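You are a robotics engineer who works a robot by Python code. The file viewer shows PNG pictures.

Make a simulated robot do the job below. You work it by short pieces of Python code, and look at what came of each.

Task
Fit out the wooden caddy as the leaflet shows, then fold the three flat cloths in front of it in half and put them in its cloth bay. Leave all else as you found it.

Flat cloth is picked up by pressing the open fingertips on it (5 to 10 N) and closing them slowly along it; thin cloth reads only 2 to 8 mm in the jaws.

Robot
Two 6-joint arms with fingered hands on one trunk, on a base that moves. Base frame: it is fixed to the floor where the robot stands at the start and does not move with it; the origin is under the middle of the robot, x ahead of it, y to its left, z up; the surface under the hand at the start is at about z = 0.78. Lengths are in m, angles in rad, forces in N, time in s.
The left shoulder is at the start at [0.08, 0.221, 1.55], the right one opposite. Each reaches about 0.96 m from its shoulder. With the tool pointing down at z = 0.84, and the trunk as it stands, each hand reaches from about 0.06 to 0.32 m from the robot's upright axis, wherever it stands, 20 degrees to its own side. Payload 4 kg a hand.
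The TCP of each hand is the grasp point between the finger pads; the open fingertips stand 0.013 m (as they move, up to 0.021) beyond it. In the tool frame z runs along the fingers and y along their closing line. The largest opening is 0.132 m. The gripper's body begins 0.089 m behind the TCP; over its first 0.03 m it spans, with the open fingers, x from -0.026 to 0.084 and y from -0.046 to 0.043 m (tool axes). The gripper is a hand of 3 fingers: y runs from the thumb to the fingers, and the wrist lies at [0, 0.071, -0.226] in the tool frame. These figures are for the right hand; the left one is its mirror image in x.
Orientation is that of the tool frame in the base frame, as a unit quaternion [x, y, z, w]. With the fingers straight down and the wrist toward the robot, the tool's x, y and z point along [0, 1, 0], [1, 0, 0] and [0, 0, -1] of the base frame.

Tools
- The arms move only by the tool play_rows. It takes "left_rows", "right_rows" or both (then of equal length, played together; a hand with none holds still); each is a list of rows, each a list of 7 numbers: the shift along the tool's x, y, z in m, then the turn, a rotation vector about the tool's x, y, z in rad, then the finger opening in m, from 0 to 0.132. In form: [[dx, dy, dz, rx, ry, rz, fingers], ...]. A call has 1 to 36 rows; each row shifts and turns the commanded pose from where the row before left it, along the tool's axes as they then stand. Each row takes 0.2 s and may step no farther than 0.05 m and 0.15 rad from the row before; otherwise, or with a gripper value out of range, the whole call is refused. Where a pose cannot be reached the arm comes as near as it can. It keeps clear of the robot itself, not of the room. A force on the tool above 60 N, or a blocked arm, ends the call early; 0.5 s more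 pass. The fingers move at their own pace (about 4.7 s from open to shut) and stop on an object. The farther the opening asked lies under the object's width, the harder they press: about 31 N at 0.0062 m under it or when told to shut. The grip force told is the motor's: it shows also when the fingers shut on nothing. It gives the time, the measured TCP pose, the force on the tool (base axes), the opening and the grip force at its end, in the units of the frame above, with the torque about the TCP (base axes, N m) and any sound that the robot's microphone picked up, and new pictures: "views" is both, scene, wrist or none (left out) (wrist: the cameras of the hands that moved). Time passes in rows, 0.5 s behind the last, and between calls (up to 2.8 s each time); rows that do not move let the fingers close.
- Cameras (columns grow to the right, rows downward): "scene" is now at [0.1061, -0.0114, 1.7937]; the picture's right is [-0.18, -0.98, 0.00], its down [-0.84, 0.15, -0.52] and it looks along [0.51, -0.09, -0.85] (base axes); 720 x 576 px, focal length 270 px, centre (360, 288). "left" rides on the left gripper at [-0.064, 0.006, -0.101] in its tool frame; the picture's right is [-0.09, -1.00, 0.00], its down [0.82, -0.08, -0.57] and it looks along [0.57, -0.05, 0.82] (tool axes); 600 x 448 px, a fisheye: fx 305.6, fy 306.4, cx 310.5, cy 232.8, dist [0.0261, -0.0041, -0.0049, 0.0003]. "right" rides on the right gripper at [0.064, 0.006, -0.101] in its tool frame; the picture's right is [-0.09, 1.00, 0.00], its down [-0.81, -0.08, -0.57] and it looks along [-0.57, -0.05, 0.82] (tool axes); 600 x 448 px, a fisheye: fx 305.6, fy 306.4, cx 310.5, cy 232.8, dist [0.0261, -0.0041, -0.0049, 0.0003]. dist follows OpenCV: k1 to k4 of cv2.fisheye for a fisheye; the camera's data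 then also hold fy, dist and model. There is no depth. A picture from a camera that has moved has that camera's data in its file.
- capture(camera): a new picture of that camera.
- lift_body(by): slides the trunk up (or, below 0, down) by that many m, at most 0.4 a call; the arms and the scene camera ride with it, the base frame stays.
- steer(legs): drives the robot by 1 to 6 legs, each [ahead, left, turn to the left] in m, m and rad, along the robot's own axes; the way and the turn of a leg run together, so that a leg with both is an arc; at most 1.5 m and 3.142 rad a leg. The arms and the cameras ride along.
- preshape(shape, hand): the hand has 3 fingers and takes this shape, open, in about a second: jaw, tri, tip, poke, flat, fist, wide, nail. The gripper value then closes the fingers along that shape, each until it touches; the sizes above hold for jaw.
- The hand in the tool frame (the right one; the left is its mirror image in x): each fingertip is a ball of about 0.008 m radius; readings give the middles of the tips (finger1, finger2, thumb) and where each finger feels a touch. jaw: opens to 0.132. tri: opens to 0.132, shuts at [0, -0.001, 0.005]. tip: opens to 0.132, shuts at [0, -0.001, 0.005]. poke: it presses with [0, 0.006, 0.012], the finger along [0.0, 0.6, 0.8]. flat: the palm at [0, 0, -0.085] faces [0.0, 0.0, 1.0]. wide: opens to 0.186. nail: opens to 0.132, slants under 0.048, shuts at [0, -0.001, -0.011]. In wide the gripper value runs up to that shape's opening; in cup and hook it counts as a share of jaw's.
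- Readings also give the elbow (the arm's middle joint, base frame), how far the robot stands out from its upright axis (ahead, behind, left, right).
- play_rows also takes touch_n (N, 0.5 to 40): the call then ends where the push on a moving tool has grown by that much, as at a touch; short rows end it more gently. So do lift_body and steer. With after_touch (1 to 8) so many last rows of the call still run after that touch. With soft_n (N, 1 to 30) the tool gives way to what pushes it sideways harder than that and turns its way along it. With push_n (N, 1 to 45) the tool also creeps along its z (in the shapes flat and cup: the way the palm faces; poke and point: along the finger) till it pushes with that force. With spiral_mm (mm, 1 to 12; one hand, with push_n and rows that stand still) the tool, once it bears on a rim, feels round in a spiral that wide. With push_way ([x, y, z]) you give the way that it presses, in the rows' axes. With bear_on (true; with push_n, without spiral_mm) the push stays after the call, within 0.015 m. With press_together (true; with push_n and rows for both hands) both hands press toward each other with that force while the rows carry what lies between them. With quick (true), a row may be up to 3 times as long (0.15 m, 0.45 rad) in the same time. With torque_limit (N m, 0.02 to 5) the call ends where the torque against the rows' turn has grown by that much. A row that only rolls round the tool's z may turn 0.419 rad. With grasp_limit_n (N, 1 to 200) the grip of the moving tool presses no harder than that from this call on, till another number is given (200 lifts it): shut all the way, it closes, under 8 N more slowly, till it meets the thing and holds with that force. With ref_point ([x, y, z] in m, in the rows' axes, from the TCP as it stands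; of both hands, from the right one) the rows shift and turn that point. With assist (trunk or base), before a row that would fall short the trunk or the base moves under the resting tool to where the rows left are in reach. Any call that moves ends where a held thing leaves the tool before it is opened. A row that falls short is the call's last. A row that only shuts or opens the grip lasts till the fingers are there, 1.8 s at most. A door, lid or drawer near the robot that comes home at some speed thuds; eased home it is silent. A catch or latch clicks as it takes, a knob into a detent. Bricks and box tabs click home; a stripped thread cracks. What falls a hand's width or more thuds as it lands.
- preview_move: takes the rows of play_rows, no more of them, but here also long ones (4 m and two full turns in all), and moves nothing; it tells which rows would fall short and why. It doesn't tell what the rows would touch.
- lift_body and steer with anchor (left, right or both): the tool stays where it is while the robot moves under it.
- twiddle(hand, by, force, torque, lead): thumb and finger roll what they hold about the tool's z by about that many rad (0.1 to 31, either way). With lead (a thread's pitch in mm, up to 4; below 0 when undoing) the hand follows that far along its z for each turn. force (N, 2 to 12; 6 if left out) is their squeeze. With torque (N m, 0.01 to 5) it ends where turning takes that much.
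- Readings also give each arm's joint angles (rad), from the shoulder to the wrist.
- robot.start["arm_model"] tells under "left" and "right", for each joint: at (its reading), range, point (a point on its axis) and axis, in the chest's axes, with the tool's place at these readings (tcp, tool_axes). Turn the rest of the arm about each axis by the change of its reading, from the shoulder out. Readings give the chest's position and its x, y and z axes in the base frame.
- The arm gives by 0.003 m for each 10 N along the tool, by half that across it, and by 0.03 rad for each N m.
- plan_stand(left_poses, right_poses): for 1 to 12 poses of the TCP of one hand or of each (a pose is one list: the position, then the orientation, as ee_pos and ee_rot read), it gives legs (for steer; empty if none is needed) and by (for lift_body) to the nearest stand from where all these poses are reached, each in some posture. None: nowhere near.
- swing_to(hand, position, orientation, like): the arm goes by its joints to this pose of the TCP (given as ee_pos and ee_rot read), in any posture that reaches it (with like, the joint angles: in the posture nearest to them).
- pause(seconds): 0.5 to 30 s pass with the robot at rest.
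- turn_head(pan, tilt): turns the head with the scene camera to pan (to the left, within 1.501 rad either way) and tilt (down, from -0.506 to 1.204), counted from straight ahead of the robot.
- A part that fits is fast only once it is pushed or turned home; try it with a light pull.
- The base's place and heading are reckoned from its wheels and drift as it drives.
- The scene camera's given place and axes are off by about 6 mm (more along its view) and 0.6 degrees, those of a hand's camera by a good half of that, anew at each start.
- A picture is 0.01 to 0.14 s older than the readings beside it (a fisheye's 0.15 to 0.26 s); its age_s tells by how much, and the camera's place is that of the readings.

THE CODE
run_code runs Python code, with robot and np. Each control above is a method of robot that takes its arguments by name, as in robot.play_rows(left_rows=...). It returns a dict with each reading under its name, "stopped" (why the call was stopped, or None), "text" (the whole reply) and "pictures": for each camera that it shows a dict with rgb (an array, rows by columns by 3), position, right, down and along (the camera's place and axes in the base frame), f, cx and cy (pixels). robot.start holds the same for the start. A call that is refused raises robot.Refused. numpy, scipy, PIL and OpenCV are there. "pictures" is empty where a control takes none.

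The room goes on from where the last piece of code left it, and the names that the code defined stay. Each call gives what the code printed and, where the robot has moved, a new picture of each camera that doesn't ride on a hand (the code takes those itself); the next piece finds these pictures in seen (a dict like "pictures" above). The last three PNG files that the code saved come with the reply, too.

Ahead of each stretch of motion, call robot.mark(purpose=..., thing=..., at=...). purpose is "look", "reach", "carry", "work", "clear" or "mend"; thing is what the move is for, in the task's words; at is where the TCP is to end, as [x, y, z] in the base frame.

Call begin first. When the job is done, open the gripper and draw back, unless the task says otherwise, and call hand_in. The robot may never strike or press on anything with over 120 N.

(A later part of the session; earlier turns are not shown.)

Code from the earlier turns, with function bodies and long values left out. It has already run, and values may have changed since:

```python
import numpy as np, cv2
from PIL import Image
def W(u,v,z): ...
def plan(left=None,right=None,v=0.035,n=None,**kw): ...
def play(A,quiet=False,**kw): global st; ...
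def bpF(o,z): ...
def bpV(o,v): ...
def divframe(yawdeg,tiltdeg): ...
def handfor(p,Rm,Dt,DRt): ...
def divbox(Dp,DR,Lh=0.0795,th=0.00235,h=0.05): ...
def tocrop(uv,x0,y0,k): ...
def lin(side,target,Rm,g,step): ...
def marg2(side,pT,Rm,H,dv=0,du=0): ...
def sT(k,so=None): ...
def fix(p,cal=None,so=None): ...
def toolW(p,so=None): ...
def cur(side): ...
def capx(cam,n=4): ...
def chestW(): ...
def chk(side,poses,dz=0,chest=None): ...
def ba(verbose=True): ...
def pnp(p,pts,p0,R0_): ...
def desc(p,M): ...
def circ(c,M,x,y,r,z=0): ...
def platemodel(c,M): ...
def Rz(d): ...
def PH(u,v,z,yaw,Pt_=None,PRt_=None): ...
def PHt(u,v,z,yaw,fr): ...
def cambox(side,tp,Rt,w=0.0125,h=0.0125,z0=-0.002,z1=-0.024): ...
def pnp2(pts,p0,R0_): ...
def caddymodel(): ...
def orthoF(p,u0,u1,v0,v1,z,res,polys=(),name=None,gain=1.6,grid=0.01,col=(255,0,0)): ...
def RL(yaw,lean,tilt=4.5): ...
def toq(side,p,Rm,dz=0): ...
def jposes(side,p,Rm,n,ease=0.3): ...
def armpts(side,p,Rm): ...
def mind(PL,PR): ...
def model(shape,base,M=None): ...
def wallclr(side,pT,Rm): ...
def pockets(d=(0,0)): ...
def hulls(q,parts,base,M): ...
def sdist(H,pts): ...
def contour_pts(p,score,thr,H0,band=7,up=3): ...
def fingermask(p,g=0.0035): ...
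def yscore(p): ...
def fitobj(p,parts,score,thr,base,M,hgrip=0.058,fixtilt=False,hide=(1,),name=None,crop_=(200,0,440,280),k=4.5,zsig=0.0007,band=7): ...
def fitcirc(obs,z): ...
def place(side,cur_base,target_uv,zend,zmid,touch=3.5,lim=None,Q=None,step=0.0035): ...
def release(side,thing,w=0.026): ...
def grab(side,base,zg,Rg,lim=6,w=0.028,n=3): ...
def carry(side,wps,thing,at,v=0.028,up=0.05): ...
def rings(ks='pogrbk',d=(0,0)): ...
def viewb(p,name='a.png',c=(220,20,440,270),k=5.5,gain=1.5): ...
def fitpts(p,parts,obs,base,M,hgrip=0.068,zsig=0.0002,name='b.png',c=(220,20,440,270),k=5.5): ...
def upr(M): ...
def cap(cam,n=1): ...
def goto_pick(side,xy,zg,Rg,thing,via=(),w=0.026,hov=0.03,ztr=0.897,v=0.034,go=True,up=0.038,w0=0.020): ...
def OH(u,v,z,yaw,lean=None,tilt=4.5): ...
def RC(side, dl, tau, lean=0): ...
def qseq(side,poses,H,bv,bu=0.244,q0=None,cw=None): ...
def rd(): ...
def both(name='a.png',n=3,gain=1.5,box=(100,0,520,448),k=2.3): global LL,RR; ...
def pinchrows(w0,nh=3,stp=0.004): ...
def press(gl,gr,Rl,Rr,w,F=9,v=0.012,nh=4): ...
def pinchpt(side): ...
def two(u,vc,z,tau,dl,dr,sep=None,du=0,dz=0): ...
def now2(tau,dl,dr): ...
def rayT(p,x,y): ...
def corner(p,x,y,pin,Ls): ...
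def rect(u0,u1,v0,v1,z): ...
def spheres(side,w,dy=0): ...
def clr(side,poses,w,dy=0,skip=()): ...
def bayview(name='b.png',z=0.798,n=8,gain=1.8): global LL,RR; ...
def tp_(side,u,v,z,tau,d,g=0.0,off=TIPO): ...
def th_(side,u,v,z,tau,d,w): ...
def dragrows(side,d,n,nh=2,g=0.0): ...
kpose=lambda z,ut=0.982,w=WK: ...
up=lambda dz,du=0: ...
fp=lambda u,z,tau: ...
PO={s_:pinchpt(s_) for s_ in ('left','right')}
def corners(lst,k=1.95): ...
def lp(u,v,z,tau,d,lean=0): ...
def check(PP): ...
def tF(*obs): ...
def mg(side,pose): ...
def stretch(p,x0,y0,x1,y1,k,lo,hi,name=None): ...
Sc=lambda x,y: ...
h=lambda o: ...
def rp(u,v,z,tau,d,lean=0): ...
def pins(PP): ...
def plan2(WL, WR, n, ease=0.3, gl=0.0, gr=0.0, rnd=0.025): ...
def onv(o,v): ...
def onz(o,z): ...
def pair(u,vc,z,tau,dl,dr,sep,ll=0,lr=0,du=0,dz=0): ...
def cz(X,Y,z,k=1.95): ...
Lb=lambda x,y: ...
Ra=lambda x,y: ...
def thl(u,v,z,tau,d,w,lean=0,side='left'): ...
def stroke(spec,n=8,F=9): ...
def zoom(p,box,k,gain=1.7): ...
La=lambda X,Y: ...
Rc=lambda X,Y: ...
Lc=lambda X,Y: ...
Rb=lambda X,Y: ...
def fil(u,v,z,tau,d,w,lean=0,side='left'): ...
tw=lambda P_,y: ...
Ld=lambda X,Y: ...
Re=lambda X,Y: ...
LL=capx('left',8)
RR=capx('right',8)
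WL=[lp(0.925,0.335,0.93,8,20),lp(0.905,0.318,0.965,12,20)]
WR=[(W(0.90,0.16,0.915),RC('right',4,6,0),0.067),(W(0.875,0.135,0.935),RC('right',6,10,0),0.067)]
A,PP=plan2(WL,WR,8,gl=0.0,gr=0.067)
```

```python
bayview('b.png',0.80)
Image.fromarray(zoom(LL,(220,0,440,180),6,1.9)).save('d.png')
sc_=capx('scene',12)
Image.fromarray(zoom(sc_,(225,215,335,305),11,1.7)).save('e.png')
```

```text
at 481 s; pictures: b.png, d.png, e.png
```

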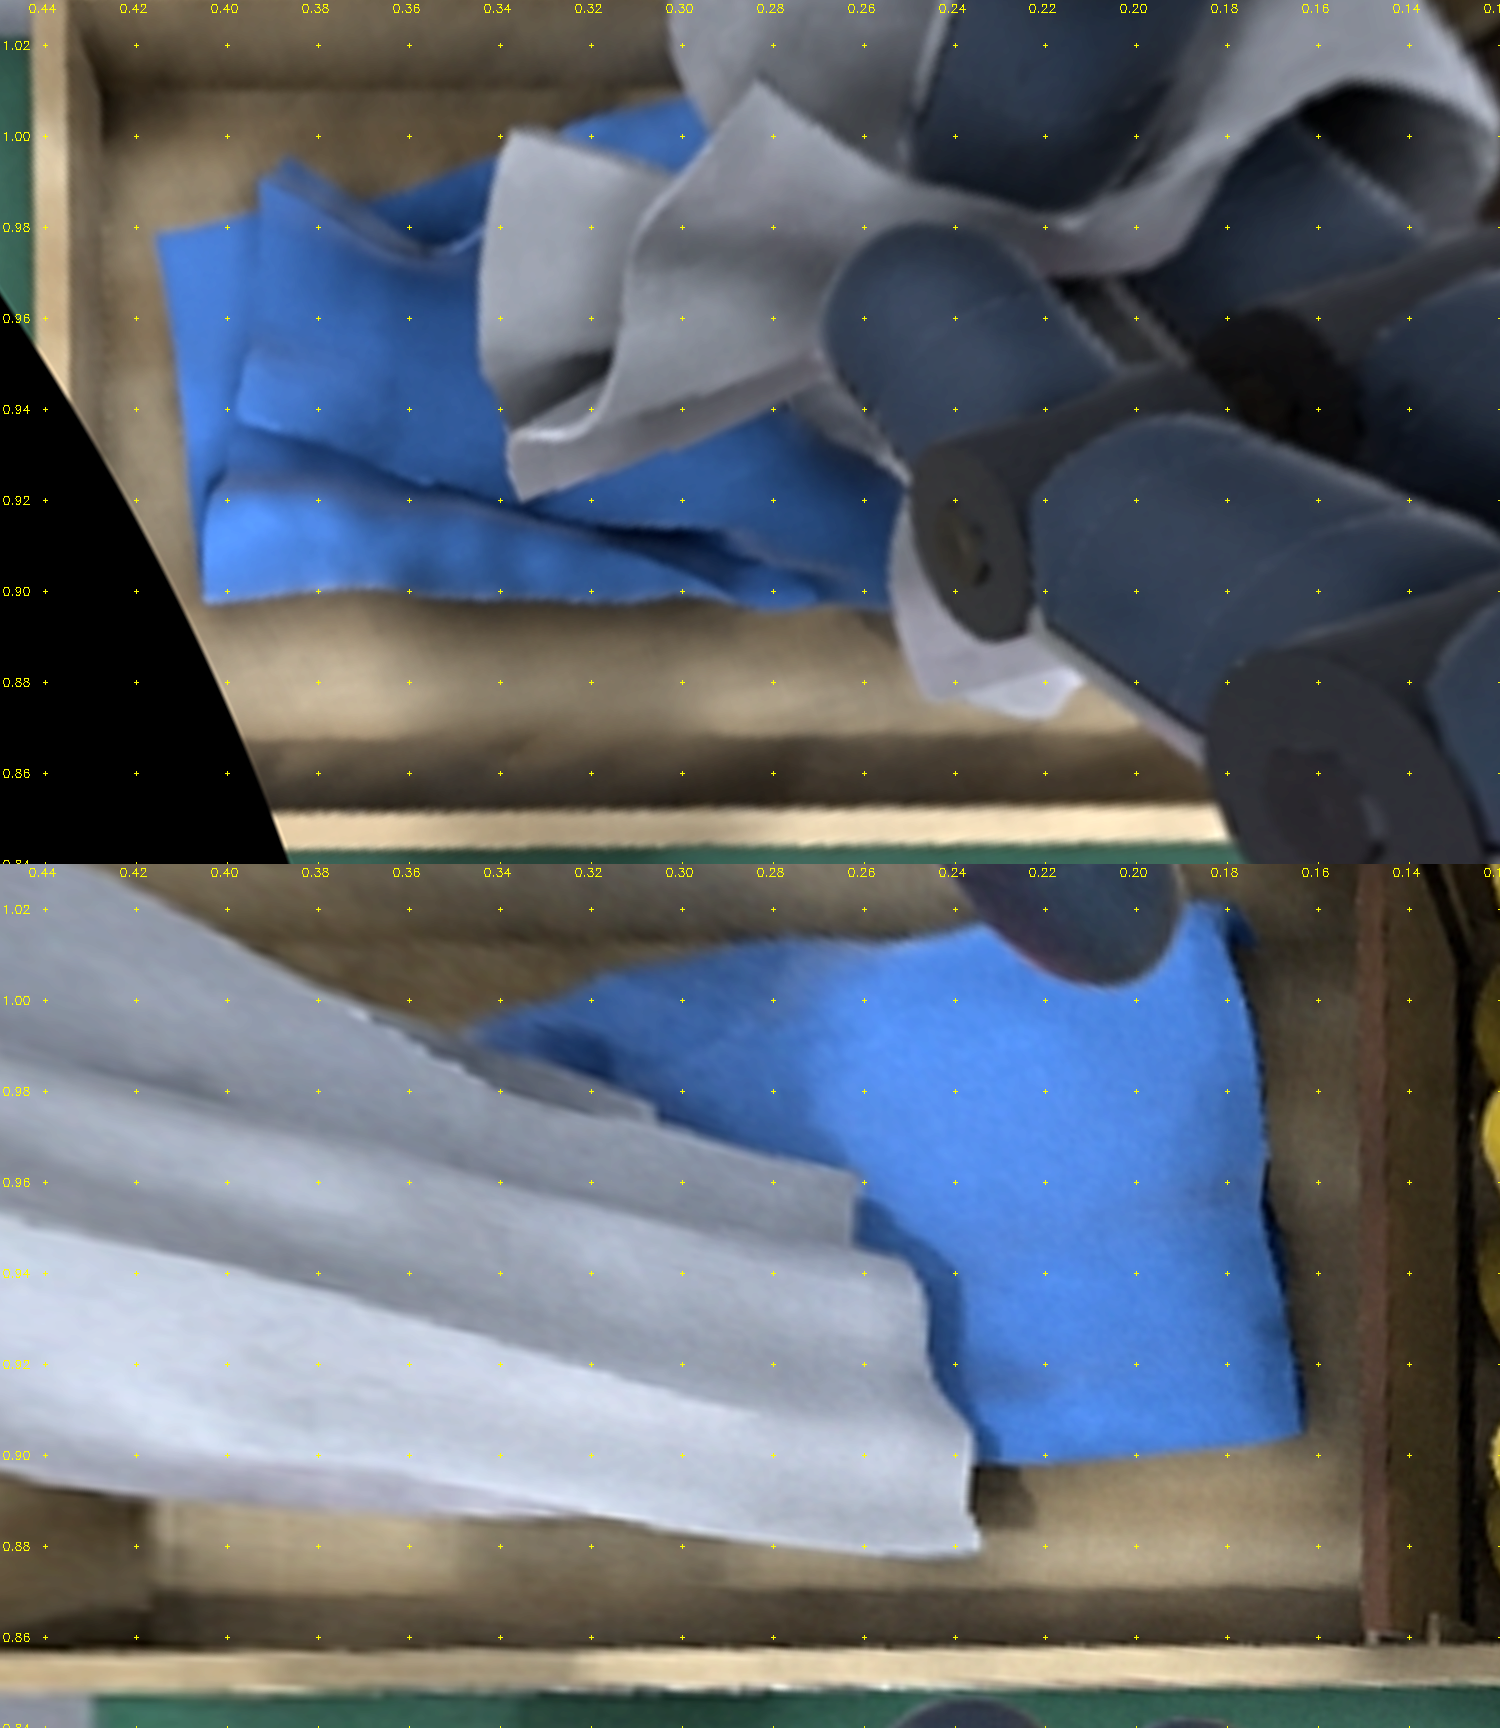

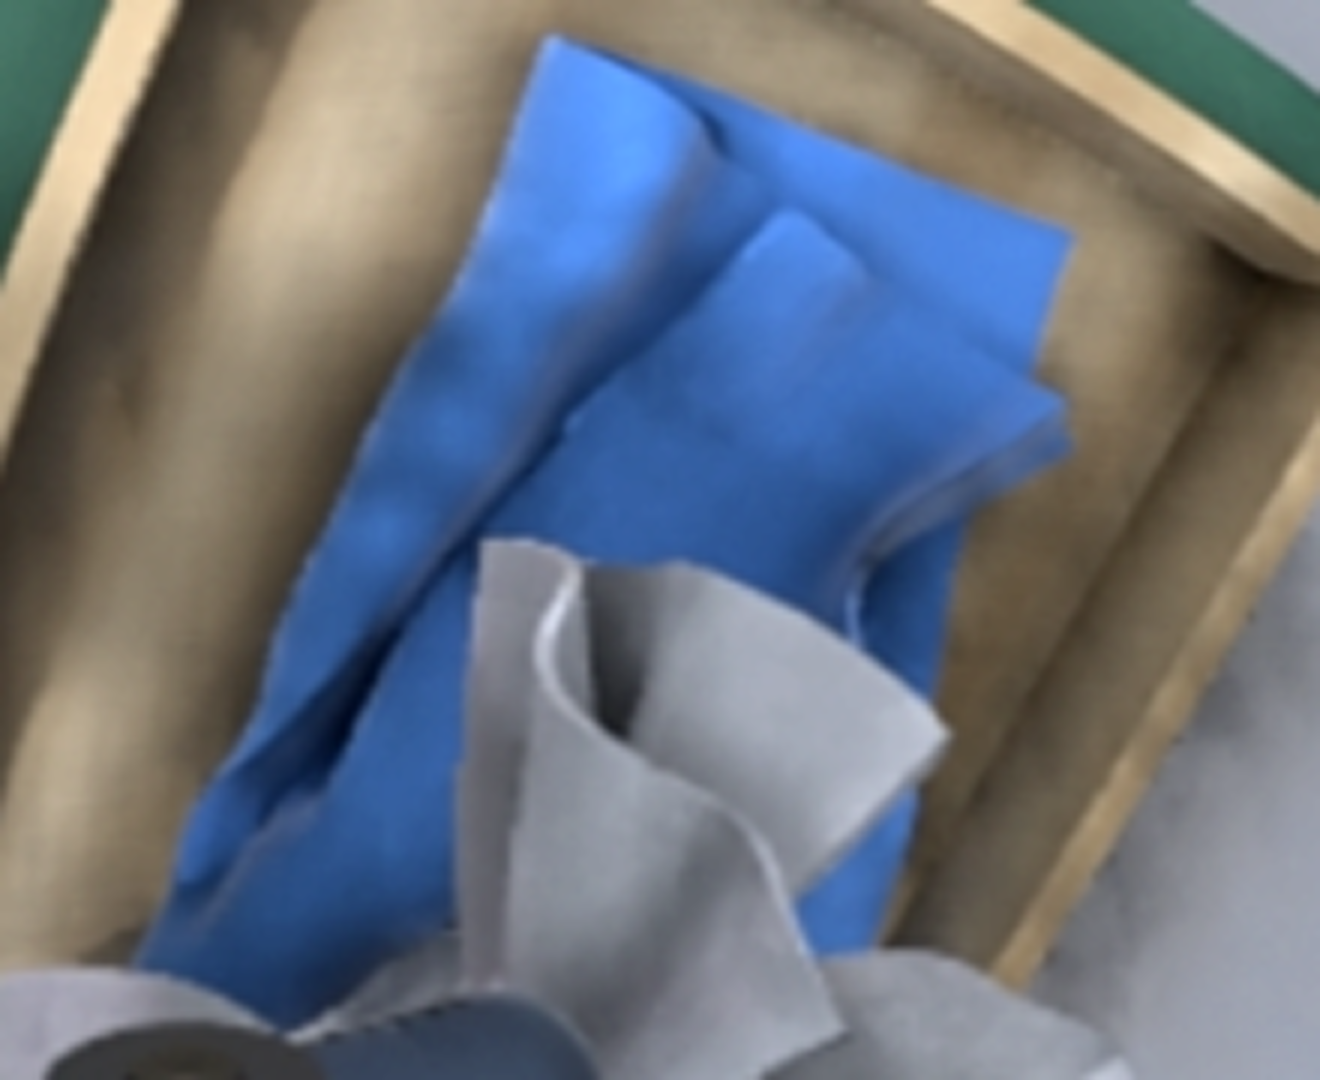

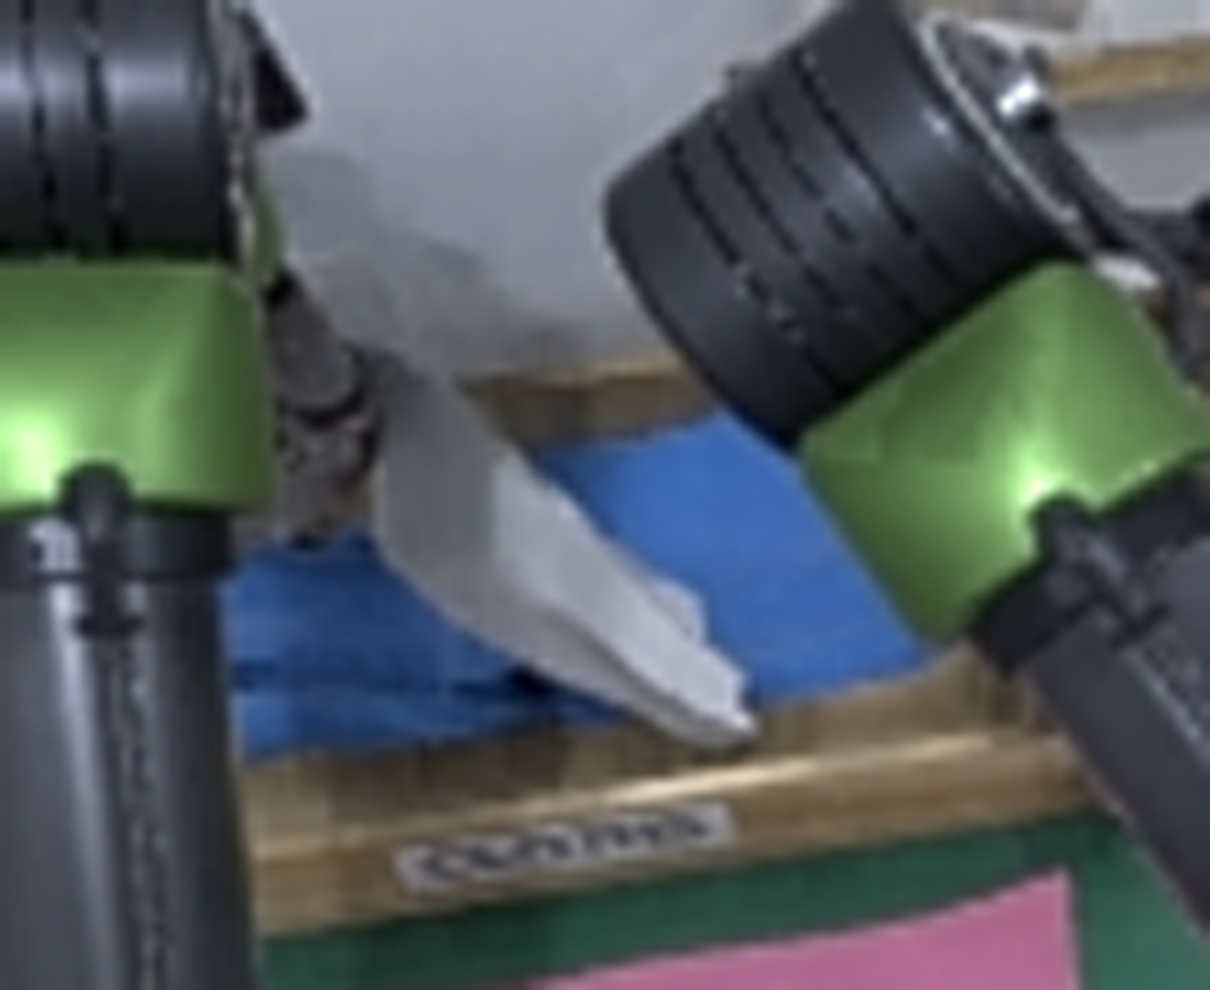

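```python
def rh(u,v,z,tau,d,w,lean=0): return (W(u,v,z),RC('right',d,tau,lean),w)
WL=[lp(0.86,0.27,1.04,22,20),lp(0.775,0.12,1.04,20,16),lp(0.76,-0.07,1.01,16,8),lp(0.76,-0.045,0.975,12,8),lp(0.76,0.02,0.935,8,10),lp(0.76,0.082,0.872,4,12)]
WR=[rh(0.82,0.07,0.96,14,10,0.067),rh(0.76,-0.08,0.95,12,14,0.067),rh(0.75,-0.265,0.94,8,22,0.067),rh(0.755,-0.24,0.93,6,21,0.067),rh(0.76,-0.17,0.91,4,18,0.067),rh(0.765,-0.11,0.885,2,14,0.067)]
A,PP=plan2(WL,WR,26,gl=0.0,gr=0.067,rnd=0.04)
check(PP);print(clr('left',PP['left'],0),clr('right',PP['right'],0.067))
print(np.abs(np.array(A['left_rows'])[:,:3]).max(),np.abs(np.array(A['right_rows'])[:,:3]).max())
print(robot.preview_move(**A)['text'][:600])
```

```text
left [0.25 0.26 0.27 0.28 0.3  0.32 0.34 0.37 0.38 0.38 0.4  0.43 0.42 0.42 0.43 0.44 0.45 0.46 0.46 0.47 0.49 0.51 0.53 0.55 0.56 0.57] dq 0.09 [-0.63  0.2   0.    1.8  -0.54 -1.43 -2.38]
right [ 0.45  0.44  0.44  0.43  0.43  0.41  0.38  0.35  0.31  0.27  0.22  0.17  0.11  0.06  0.01 -0.04 -0.07 -0.05 -0.01  0.04  0.07  0.1   0.11  0.13  0.14  0.14] dq 0.09 [-0.06  0.02  0.    2.05 -0.2  -1.37 -2.86]
arms [0.16 0.16 0.16 0.17 0.17 0.18 0.18 0.18 0.18 0.18 0.18 0.18 0.17 0.17 0.17 0.17 0.16 0.16 0.16 0.16 0.16 0.16 0.16 0.16 0.16 0.16]
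[('front', (0.0809, 25)), ('pegs', (0.0814, 25)), ('table', (0.0818, 25))] [('pegs', (0.0666, 0)), ('div', (0.0745, 0)), ('leaf', (0.081, 0))]
0.0312457708889574 0.031050244167743053
right hand would fall short: row 16, 17 (row 16: joint 6 at its end (1 is at the shoulder); short by 0.02 m and 0.017 rad; another posture of the arm reaches the last pose; with assist the robot looks for a place from which the rows are in reach)
left fingertips at the last pose, as now bent (base frame): [[0.742, 0.162, 0.87], [0.75, 0.14, 0.87], [0.757, 0.154, 0.872]]
right fingertips at the last pose, as now bent (base frame): [[0.727, -0.044, 0.878], [0.731, -0.02, 0.878], [0.813, -0.045, 0.882]]
at 481 s; pictures: scene
```

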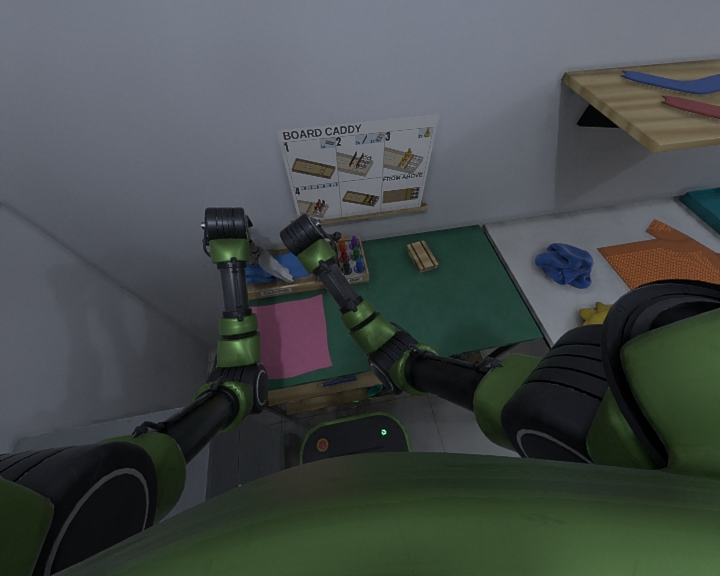

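```python
WR=[rh(0.82,0.07,0.96,14,11,0.067),rh(0.76,-0.08,0.95,12,21,0.067),rh(0.75,-0.255,0.94,8,35,0.067),rh(0.755,-0.232,0.93,6,33,0.067),rh(0.76,-0.168,0.91,4,26,0.067),rh(0.765,-0.11,0.885,2,17,0.067)]
A,PP=plan2(WL,WR,26,gl=0.0,gr=0.067,rnd=0.04)
check(PP);t=robot.preview_move(**A)['text'];print(t[:200])
if 'short' not in t.split('\n')[0] or 'no row' in t.lower():
    robot.mark(purpose='mend',thing='white cloth',at=[float(x) for x in WL[-1][0]])
    play(A,quiet=True);rd()
    both('a.png',n=6,box=(60,0,560,448),k=1.95,gain=1.7)
```

```text
left [0.25 0.26 0.27 0.28 0.3  0.32 0.34 0.37 0.38 0.38 0.4  0.43 0.42 0.42 0.43 0.44 0.45 0.46 0.46 0.47 0.49 0.51 0.53 0.55 0.56 0.57] dq 0.09 [-0.63  0.2   0.    1.8  -0.54 -1.43 -2.38]
right [0.45 0.45 0.44 0.44 0.44 0.43 0.42 0.41 0.39 0.37 0.34 0.31 0.28 0.25 0.22 0.19 0.18 0.18 0.19 0.21 0.21 0.21 0.2  0.2  0.2  0.2 ] dq 0.08 [-0.07  0.03  0.    2.05 -0.24 -1.38 -2.8 ]
arms [0.16 0.16 0.16 0.17 0.17 0.17 0.18 0.17 0.17 0.17 0.17 0.16 0.16 0.15 0.15 0.14 0.14 0.14 0.14 0.15 0.15 0.15 0.15 0.16 0.16 0.16]
every row is in reach
left fingertips at the last pose, as now bent (base frame): [[0.742, 0.162, 0.87], [0.75, 0.14, 0.87], [0.757, 0.154, 0.872]]
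right fingertips at the last pose, as now bent (base
left [0.7613 0.082  0.877 ] F [-0.1, -1.4, 0.0] w 0.0 gf 31.3 touch None tips [[-0.0123, 0.0059, 0.0058], [0.0119, 0.0042, 0.0058], [0.0, -0.0059, 0.0046]]
right [ 0.7657 -0.1099  0.8841] F [-0.1, -0.4, 0.5] w 0.0675 gf 0.0 touch None tips [[0.0124, 0.0426, 0.0054], [-0.0123, 0.0418, 0.0051], [0.0006, -0.0428, 0.0038]]
stopped None 487.3
at 487 s; pictures: scene, a.png
```

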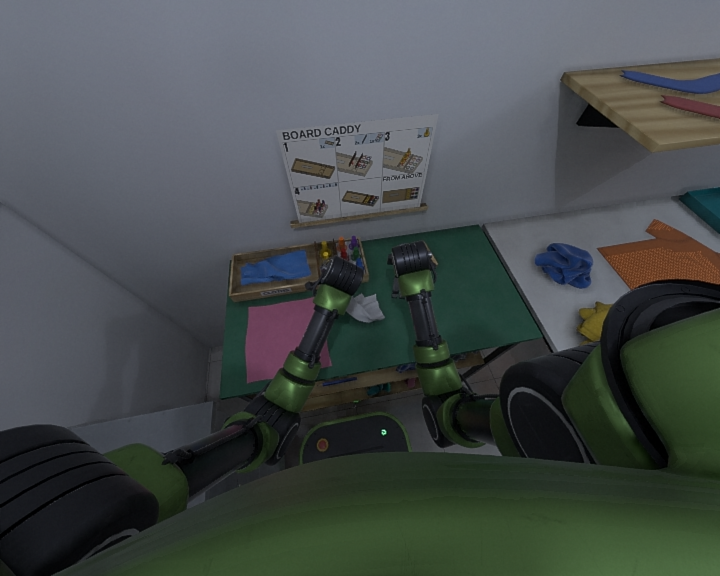

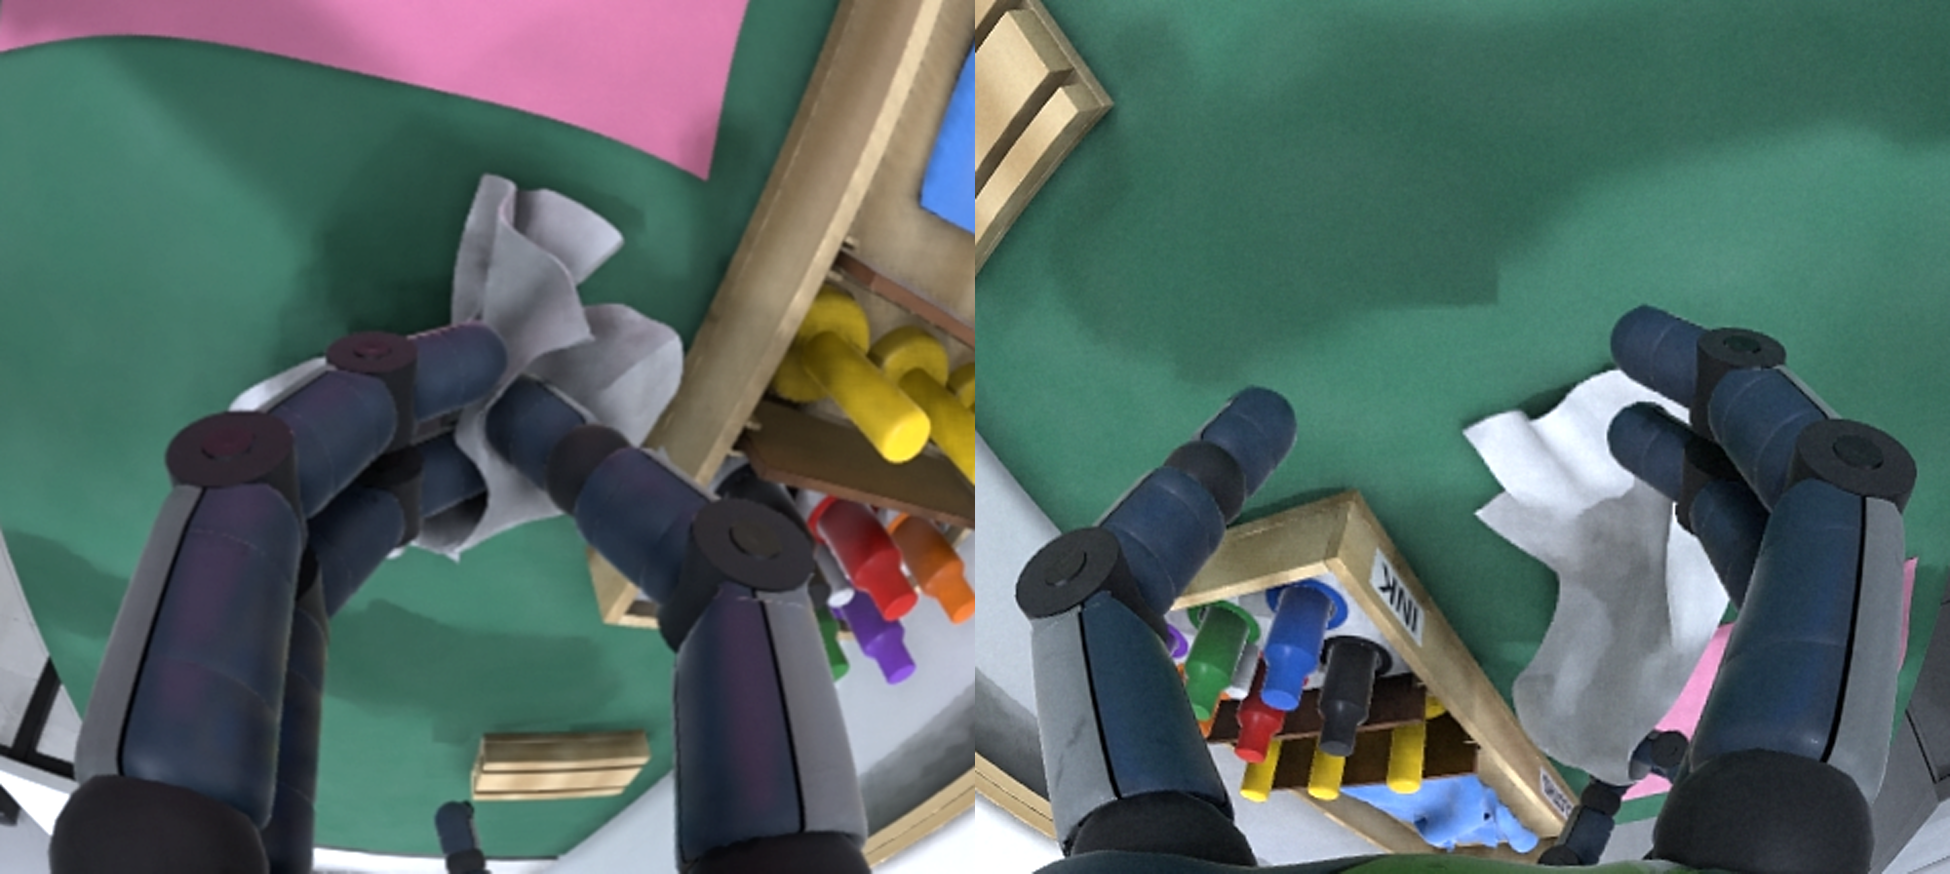

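```python
def tabview(name='b.png',z=0.785,n=8,gain=1.8,box=(0.55,0.86,-0.2,0.16),res=0.00036):
    global LL,RR
    LL=capx('left',n);RR=capx('right',n)
    a=orthoF(LL,*box,z,res,gain=gain,grid=0.02);b=orthoF(RR,*box,z,res,gain=gain,grid=0.02)
    Image.fromarray(np.hstack([a,b])).save(name)
tabview()
sc_=capx('scene',12)
Image.fromarray(zoom(sc_,(320,270,420,345),11,1.7)).save('e.png')
Image.fromarray(zoom(RR,(290,170,470,420),5,1.8)).save('d.png')
```

```text
at 487 s; pictures: b.png, e.png, d.png
```

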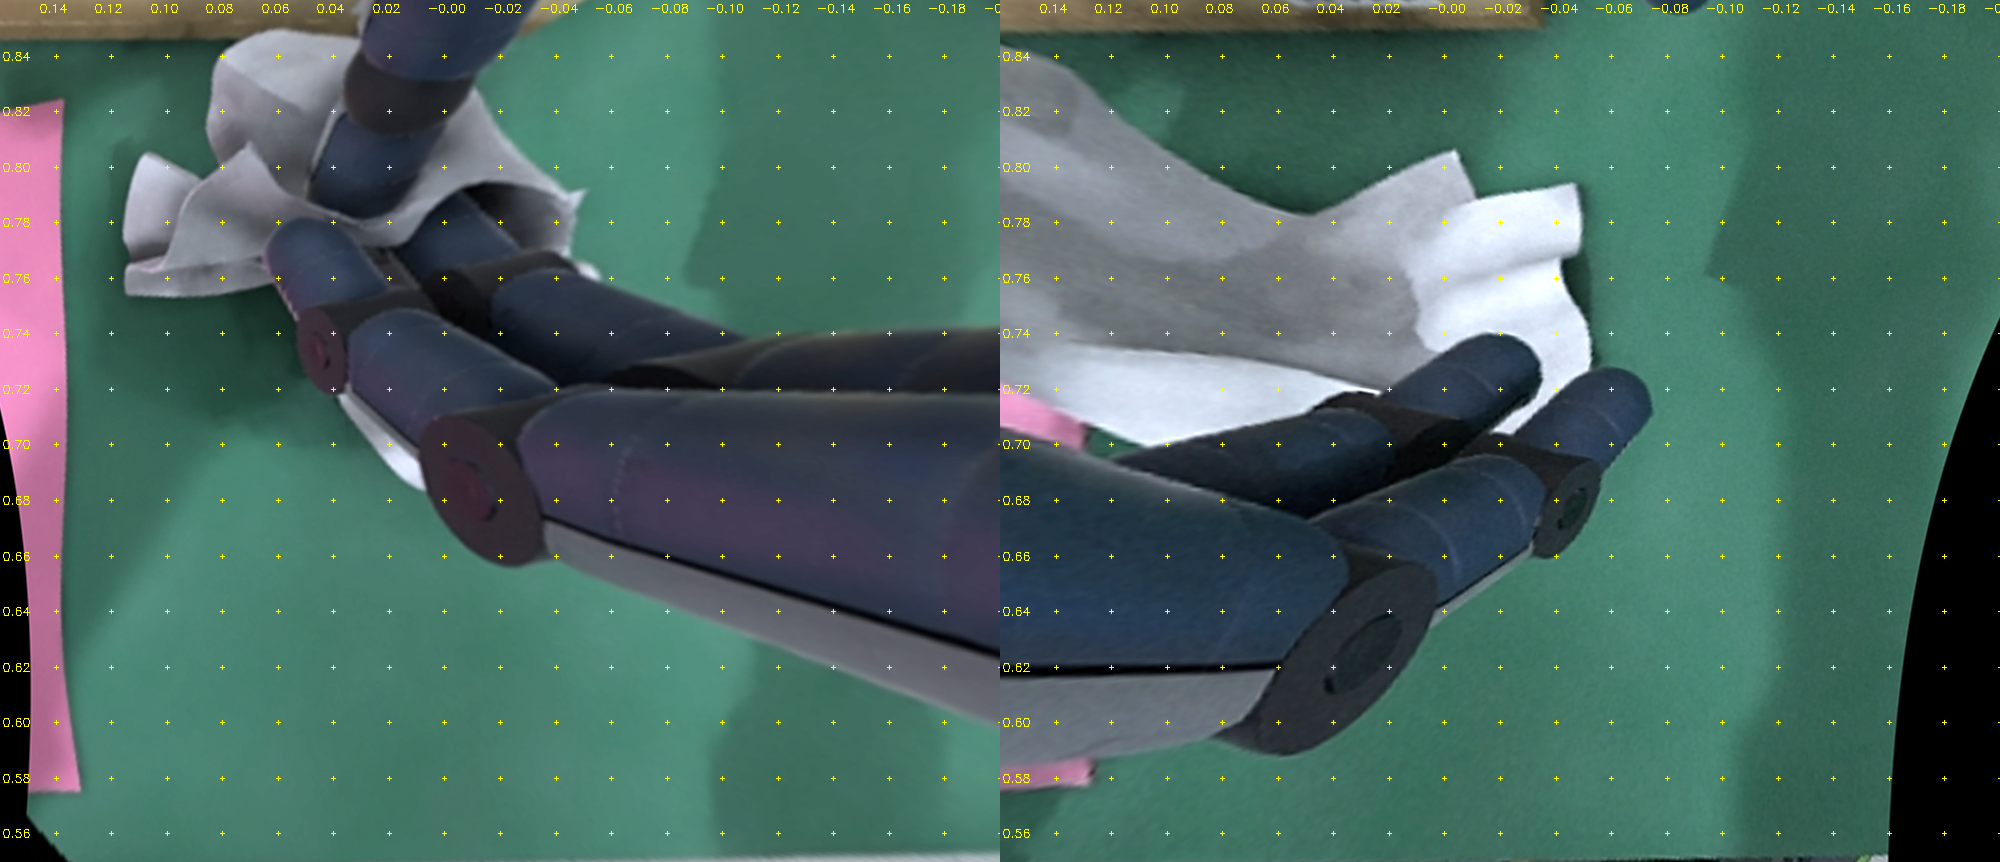

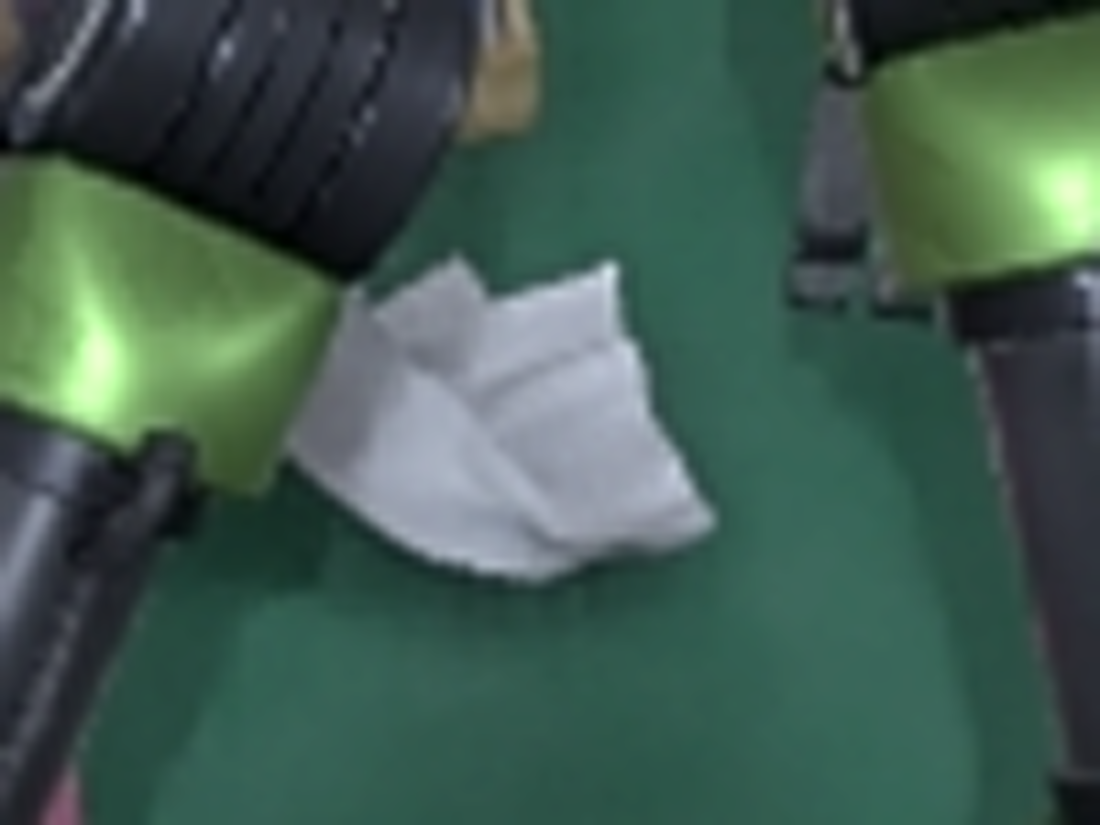

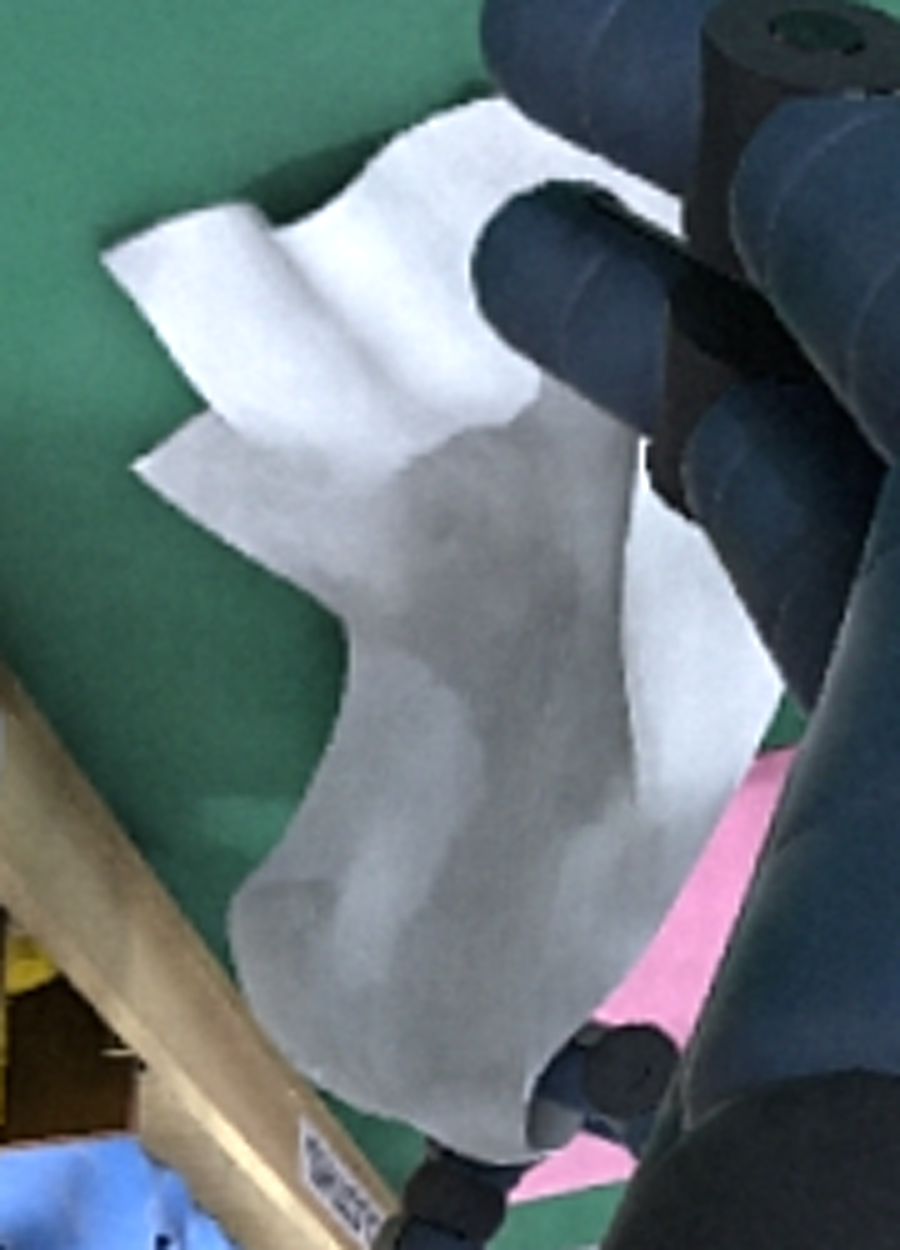

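```python
print(tF((RR,290+100/5,170+258/5),(sc_,320+612/11,270+260/11)) if False else '')
w=0.032
Ra=thl(0.783,-0.036,0.815,-8,10,w,14,'right');Rb=thl(0.783,-0.036,0.7915,-8,10,w,14,'right')
Rc_=thl(0.795,-0.09,0.7895,-4,14,w,4,'right')
La=lp(0.76,0.092,0.868,4,12,7)
A,PP=plan2([lp(0.76,0.091,0.869,4,12,6),La],[Ra,Rb],12,gl=0.0,gr=w)
check(PP);print(clr('right',PP['right'],w),clr('right',PP['right'][:5],0.06))
for P_ in (Rb,Rc_): print(tw(P_,[0.012,w/2+0.008,0.005]),tw(P_,[-0.012,w/2+0.008,0.005]),tw(P_,[0,-w/2-0.009,0.004]),mg('right',P_))
```

```text
left [0.58 0.59 0.59 0.6  0.61 0.62 0.62 0.62 0.62 0.63 0.63 0.63] dq 0.01 [-0.56  0.13  0.    1.87 -0.43 -1.34 -2.38]
right [0.2  0.21 0.22 0.22 0.23 0.23 0.24 0.24 0.24 0.24 0.24 0.24] dq 0.03 [-0.11  0.03  0.    1.8   0.01 -1.23 -2.76]
arms [0.16 0.16 0.16 0.17 0.17 0.16 0.16 0.15 0.15 0.15 0.15 0.16]
[('table', (0.001, 11)), ('front', (0.024, 11)), ('floor', (0.0395, 11))] [('table', (0.0575, 4)), ('front', (0.0607, 4)), ('floor', (0.0764, 4))]
[ 0.7327 -0.0387  0.7947] [ 0.7375 -0.0158  0.7998] [ 0.783  -0.036   0.7915] 0.24
[ 0.7446 -0.0897  0.7912] [ 0.7505 -0.0665  0.7925] [ 0.795  -0.09    0.7895] 0.23
at 487 s; pictures: none, as the robot has not moved
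```

```python
robot.mark(purpose='mend',thing='white cloth',at=[float(x) for x in Rb[0]])
play(A,quiet=True);rd()
RR=capx('right',8)
Image.fromarray(zoom(RR,(150,80,480,400),4,1.7)).save('d.png')
```

```text
left [0.7606 0.0927 0.8736] F [0.4, -0.7, -0.2] w 0.0 gf 31.3 touch None tips [[-0.0123, 0.0059, 0.0058], [0.0119, 0.0042, 0.0058], [0.0, -0.0059, 0.0046]]
right [ 0.7586 -0.0316  0.7989] F [0.6, 0.0, 1.1] w 0.0321 gf 0.1 touch None tips [[0.0119, 0.0228, 0.0048], [-0.012, 0.0236, 0.0047], [0.0002, -0.0246, 0.0037]]
stopped None 490.1
at 490 s; pictures: scene, d.png
```

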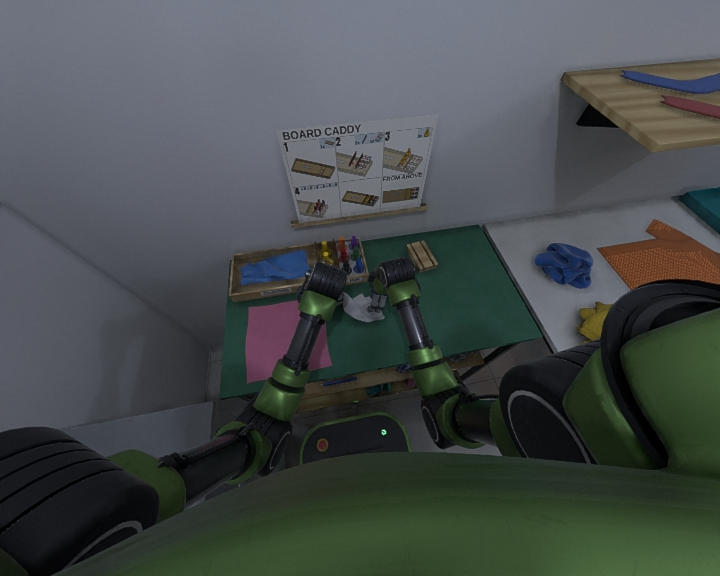

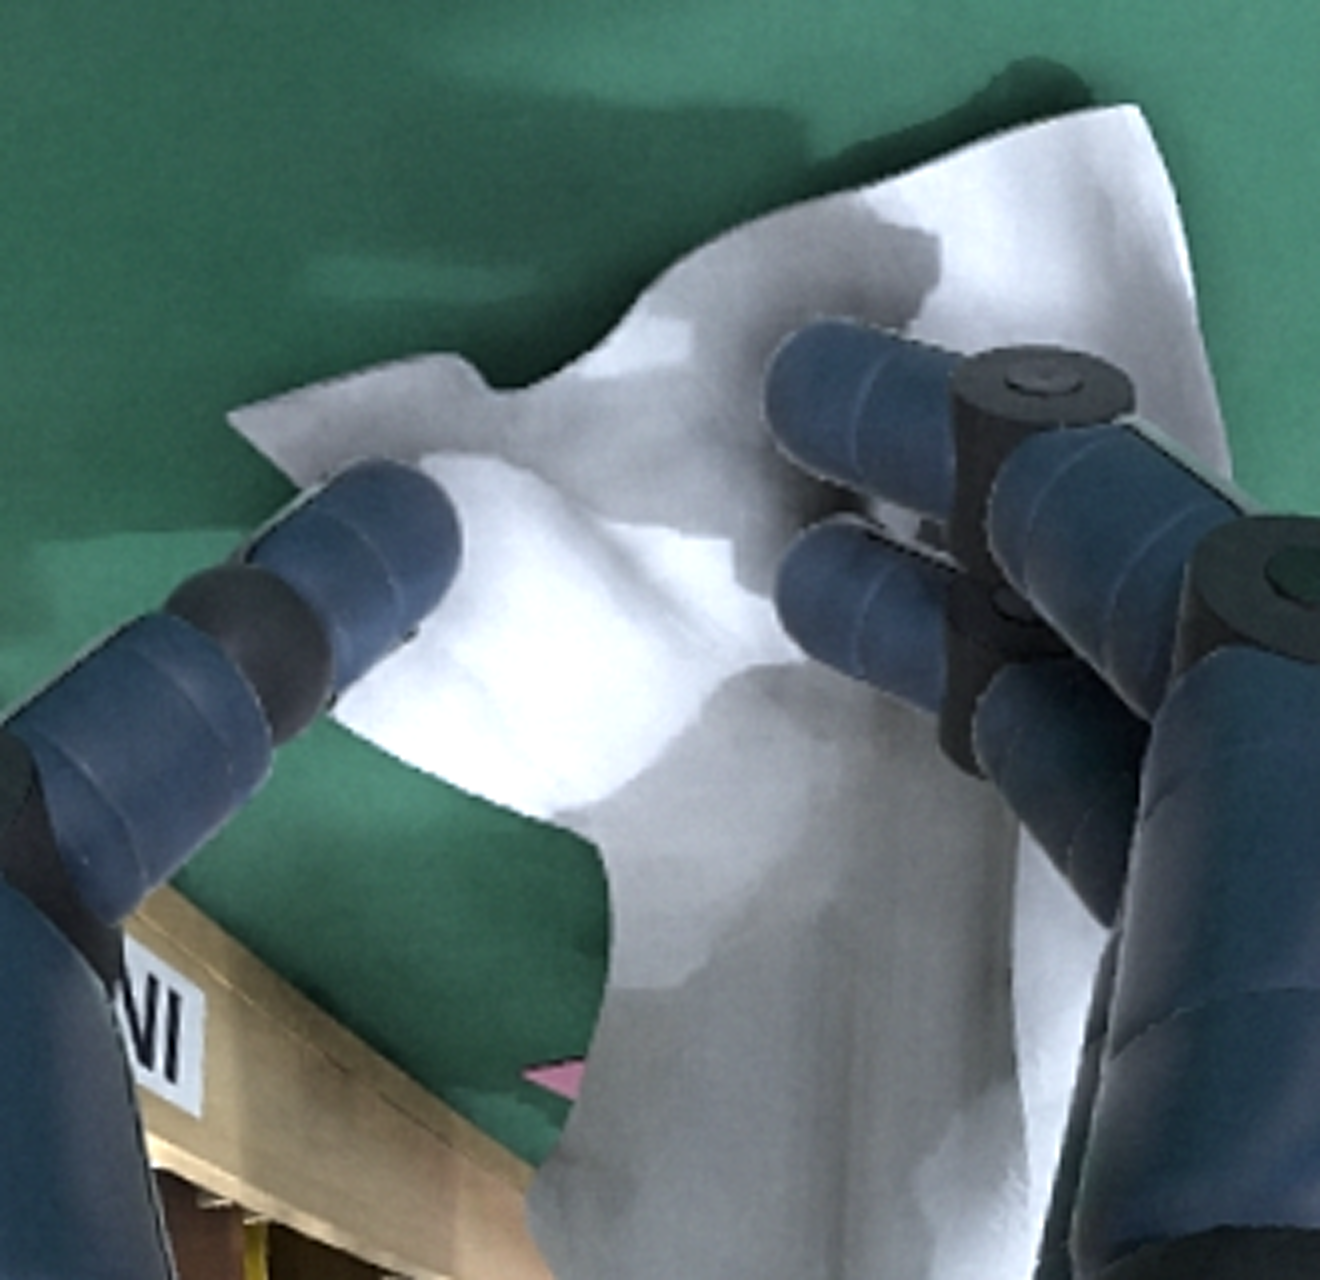

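```python
Rc_=thl(0.795,-0.09,0.7915,-5,14,w,4,'right')
A,PP=plan(right=[Rc_],n=8)
A['right_rows']=[[0,0,0,0,0,0,w]]*2+[r_[:6]+[w] for r_ in A['right_rows']]
robot.mark(purpose='mend',thing='white cloth',at=[float(x) for x in Rc_[0]])
play(A,quiet=True,push_n=4);rd()
RR=capx('right',8)
Image.fromarray(zoom(RR,(150,80,480,400),4,1.7)).save('d.png')
sc_=capx('scene',12)
Image.fromarray(zoom(sc_,(320,270,420,345),11,1.7)).save('e.png')
```

```text
right rows 8 min margin 0.22 at 6 end 0.22 [-0.08  0.05  0.    1.78 -0.17 -1.23 -2.78]
left [0.7601 0.0933 0.8737] F [0.6, -0.9, -0.6] w 0.0 gf 30.7 touch None tips [[-0.0123, 0.0059, 0.0058], [0.0119, 0.0042, 0.0058], [0.0, -0.0059, 0.0046]]
right [ 0.771  -0.0809  0.797 ] F [-1.6, 5.4, 8.9] w 0.0315 gf 0.1 touch None tips [[0.0119, 0.0228, 0.0048], [-0.012, 0.0236, 0.0047], [0.0, -0.024, 0.0046]]
stopped None 492.5
at 493 s; pictures: scene, d.png, e.png
```

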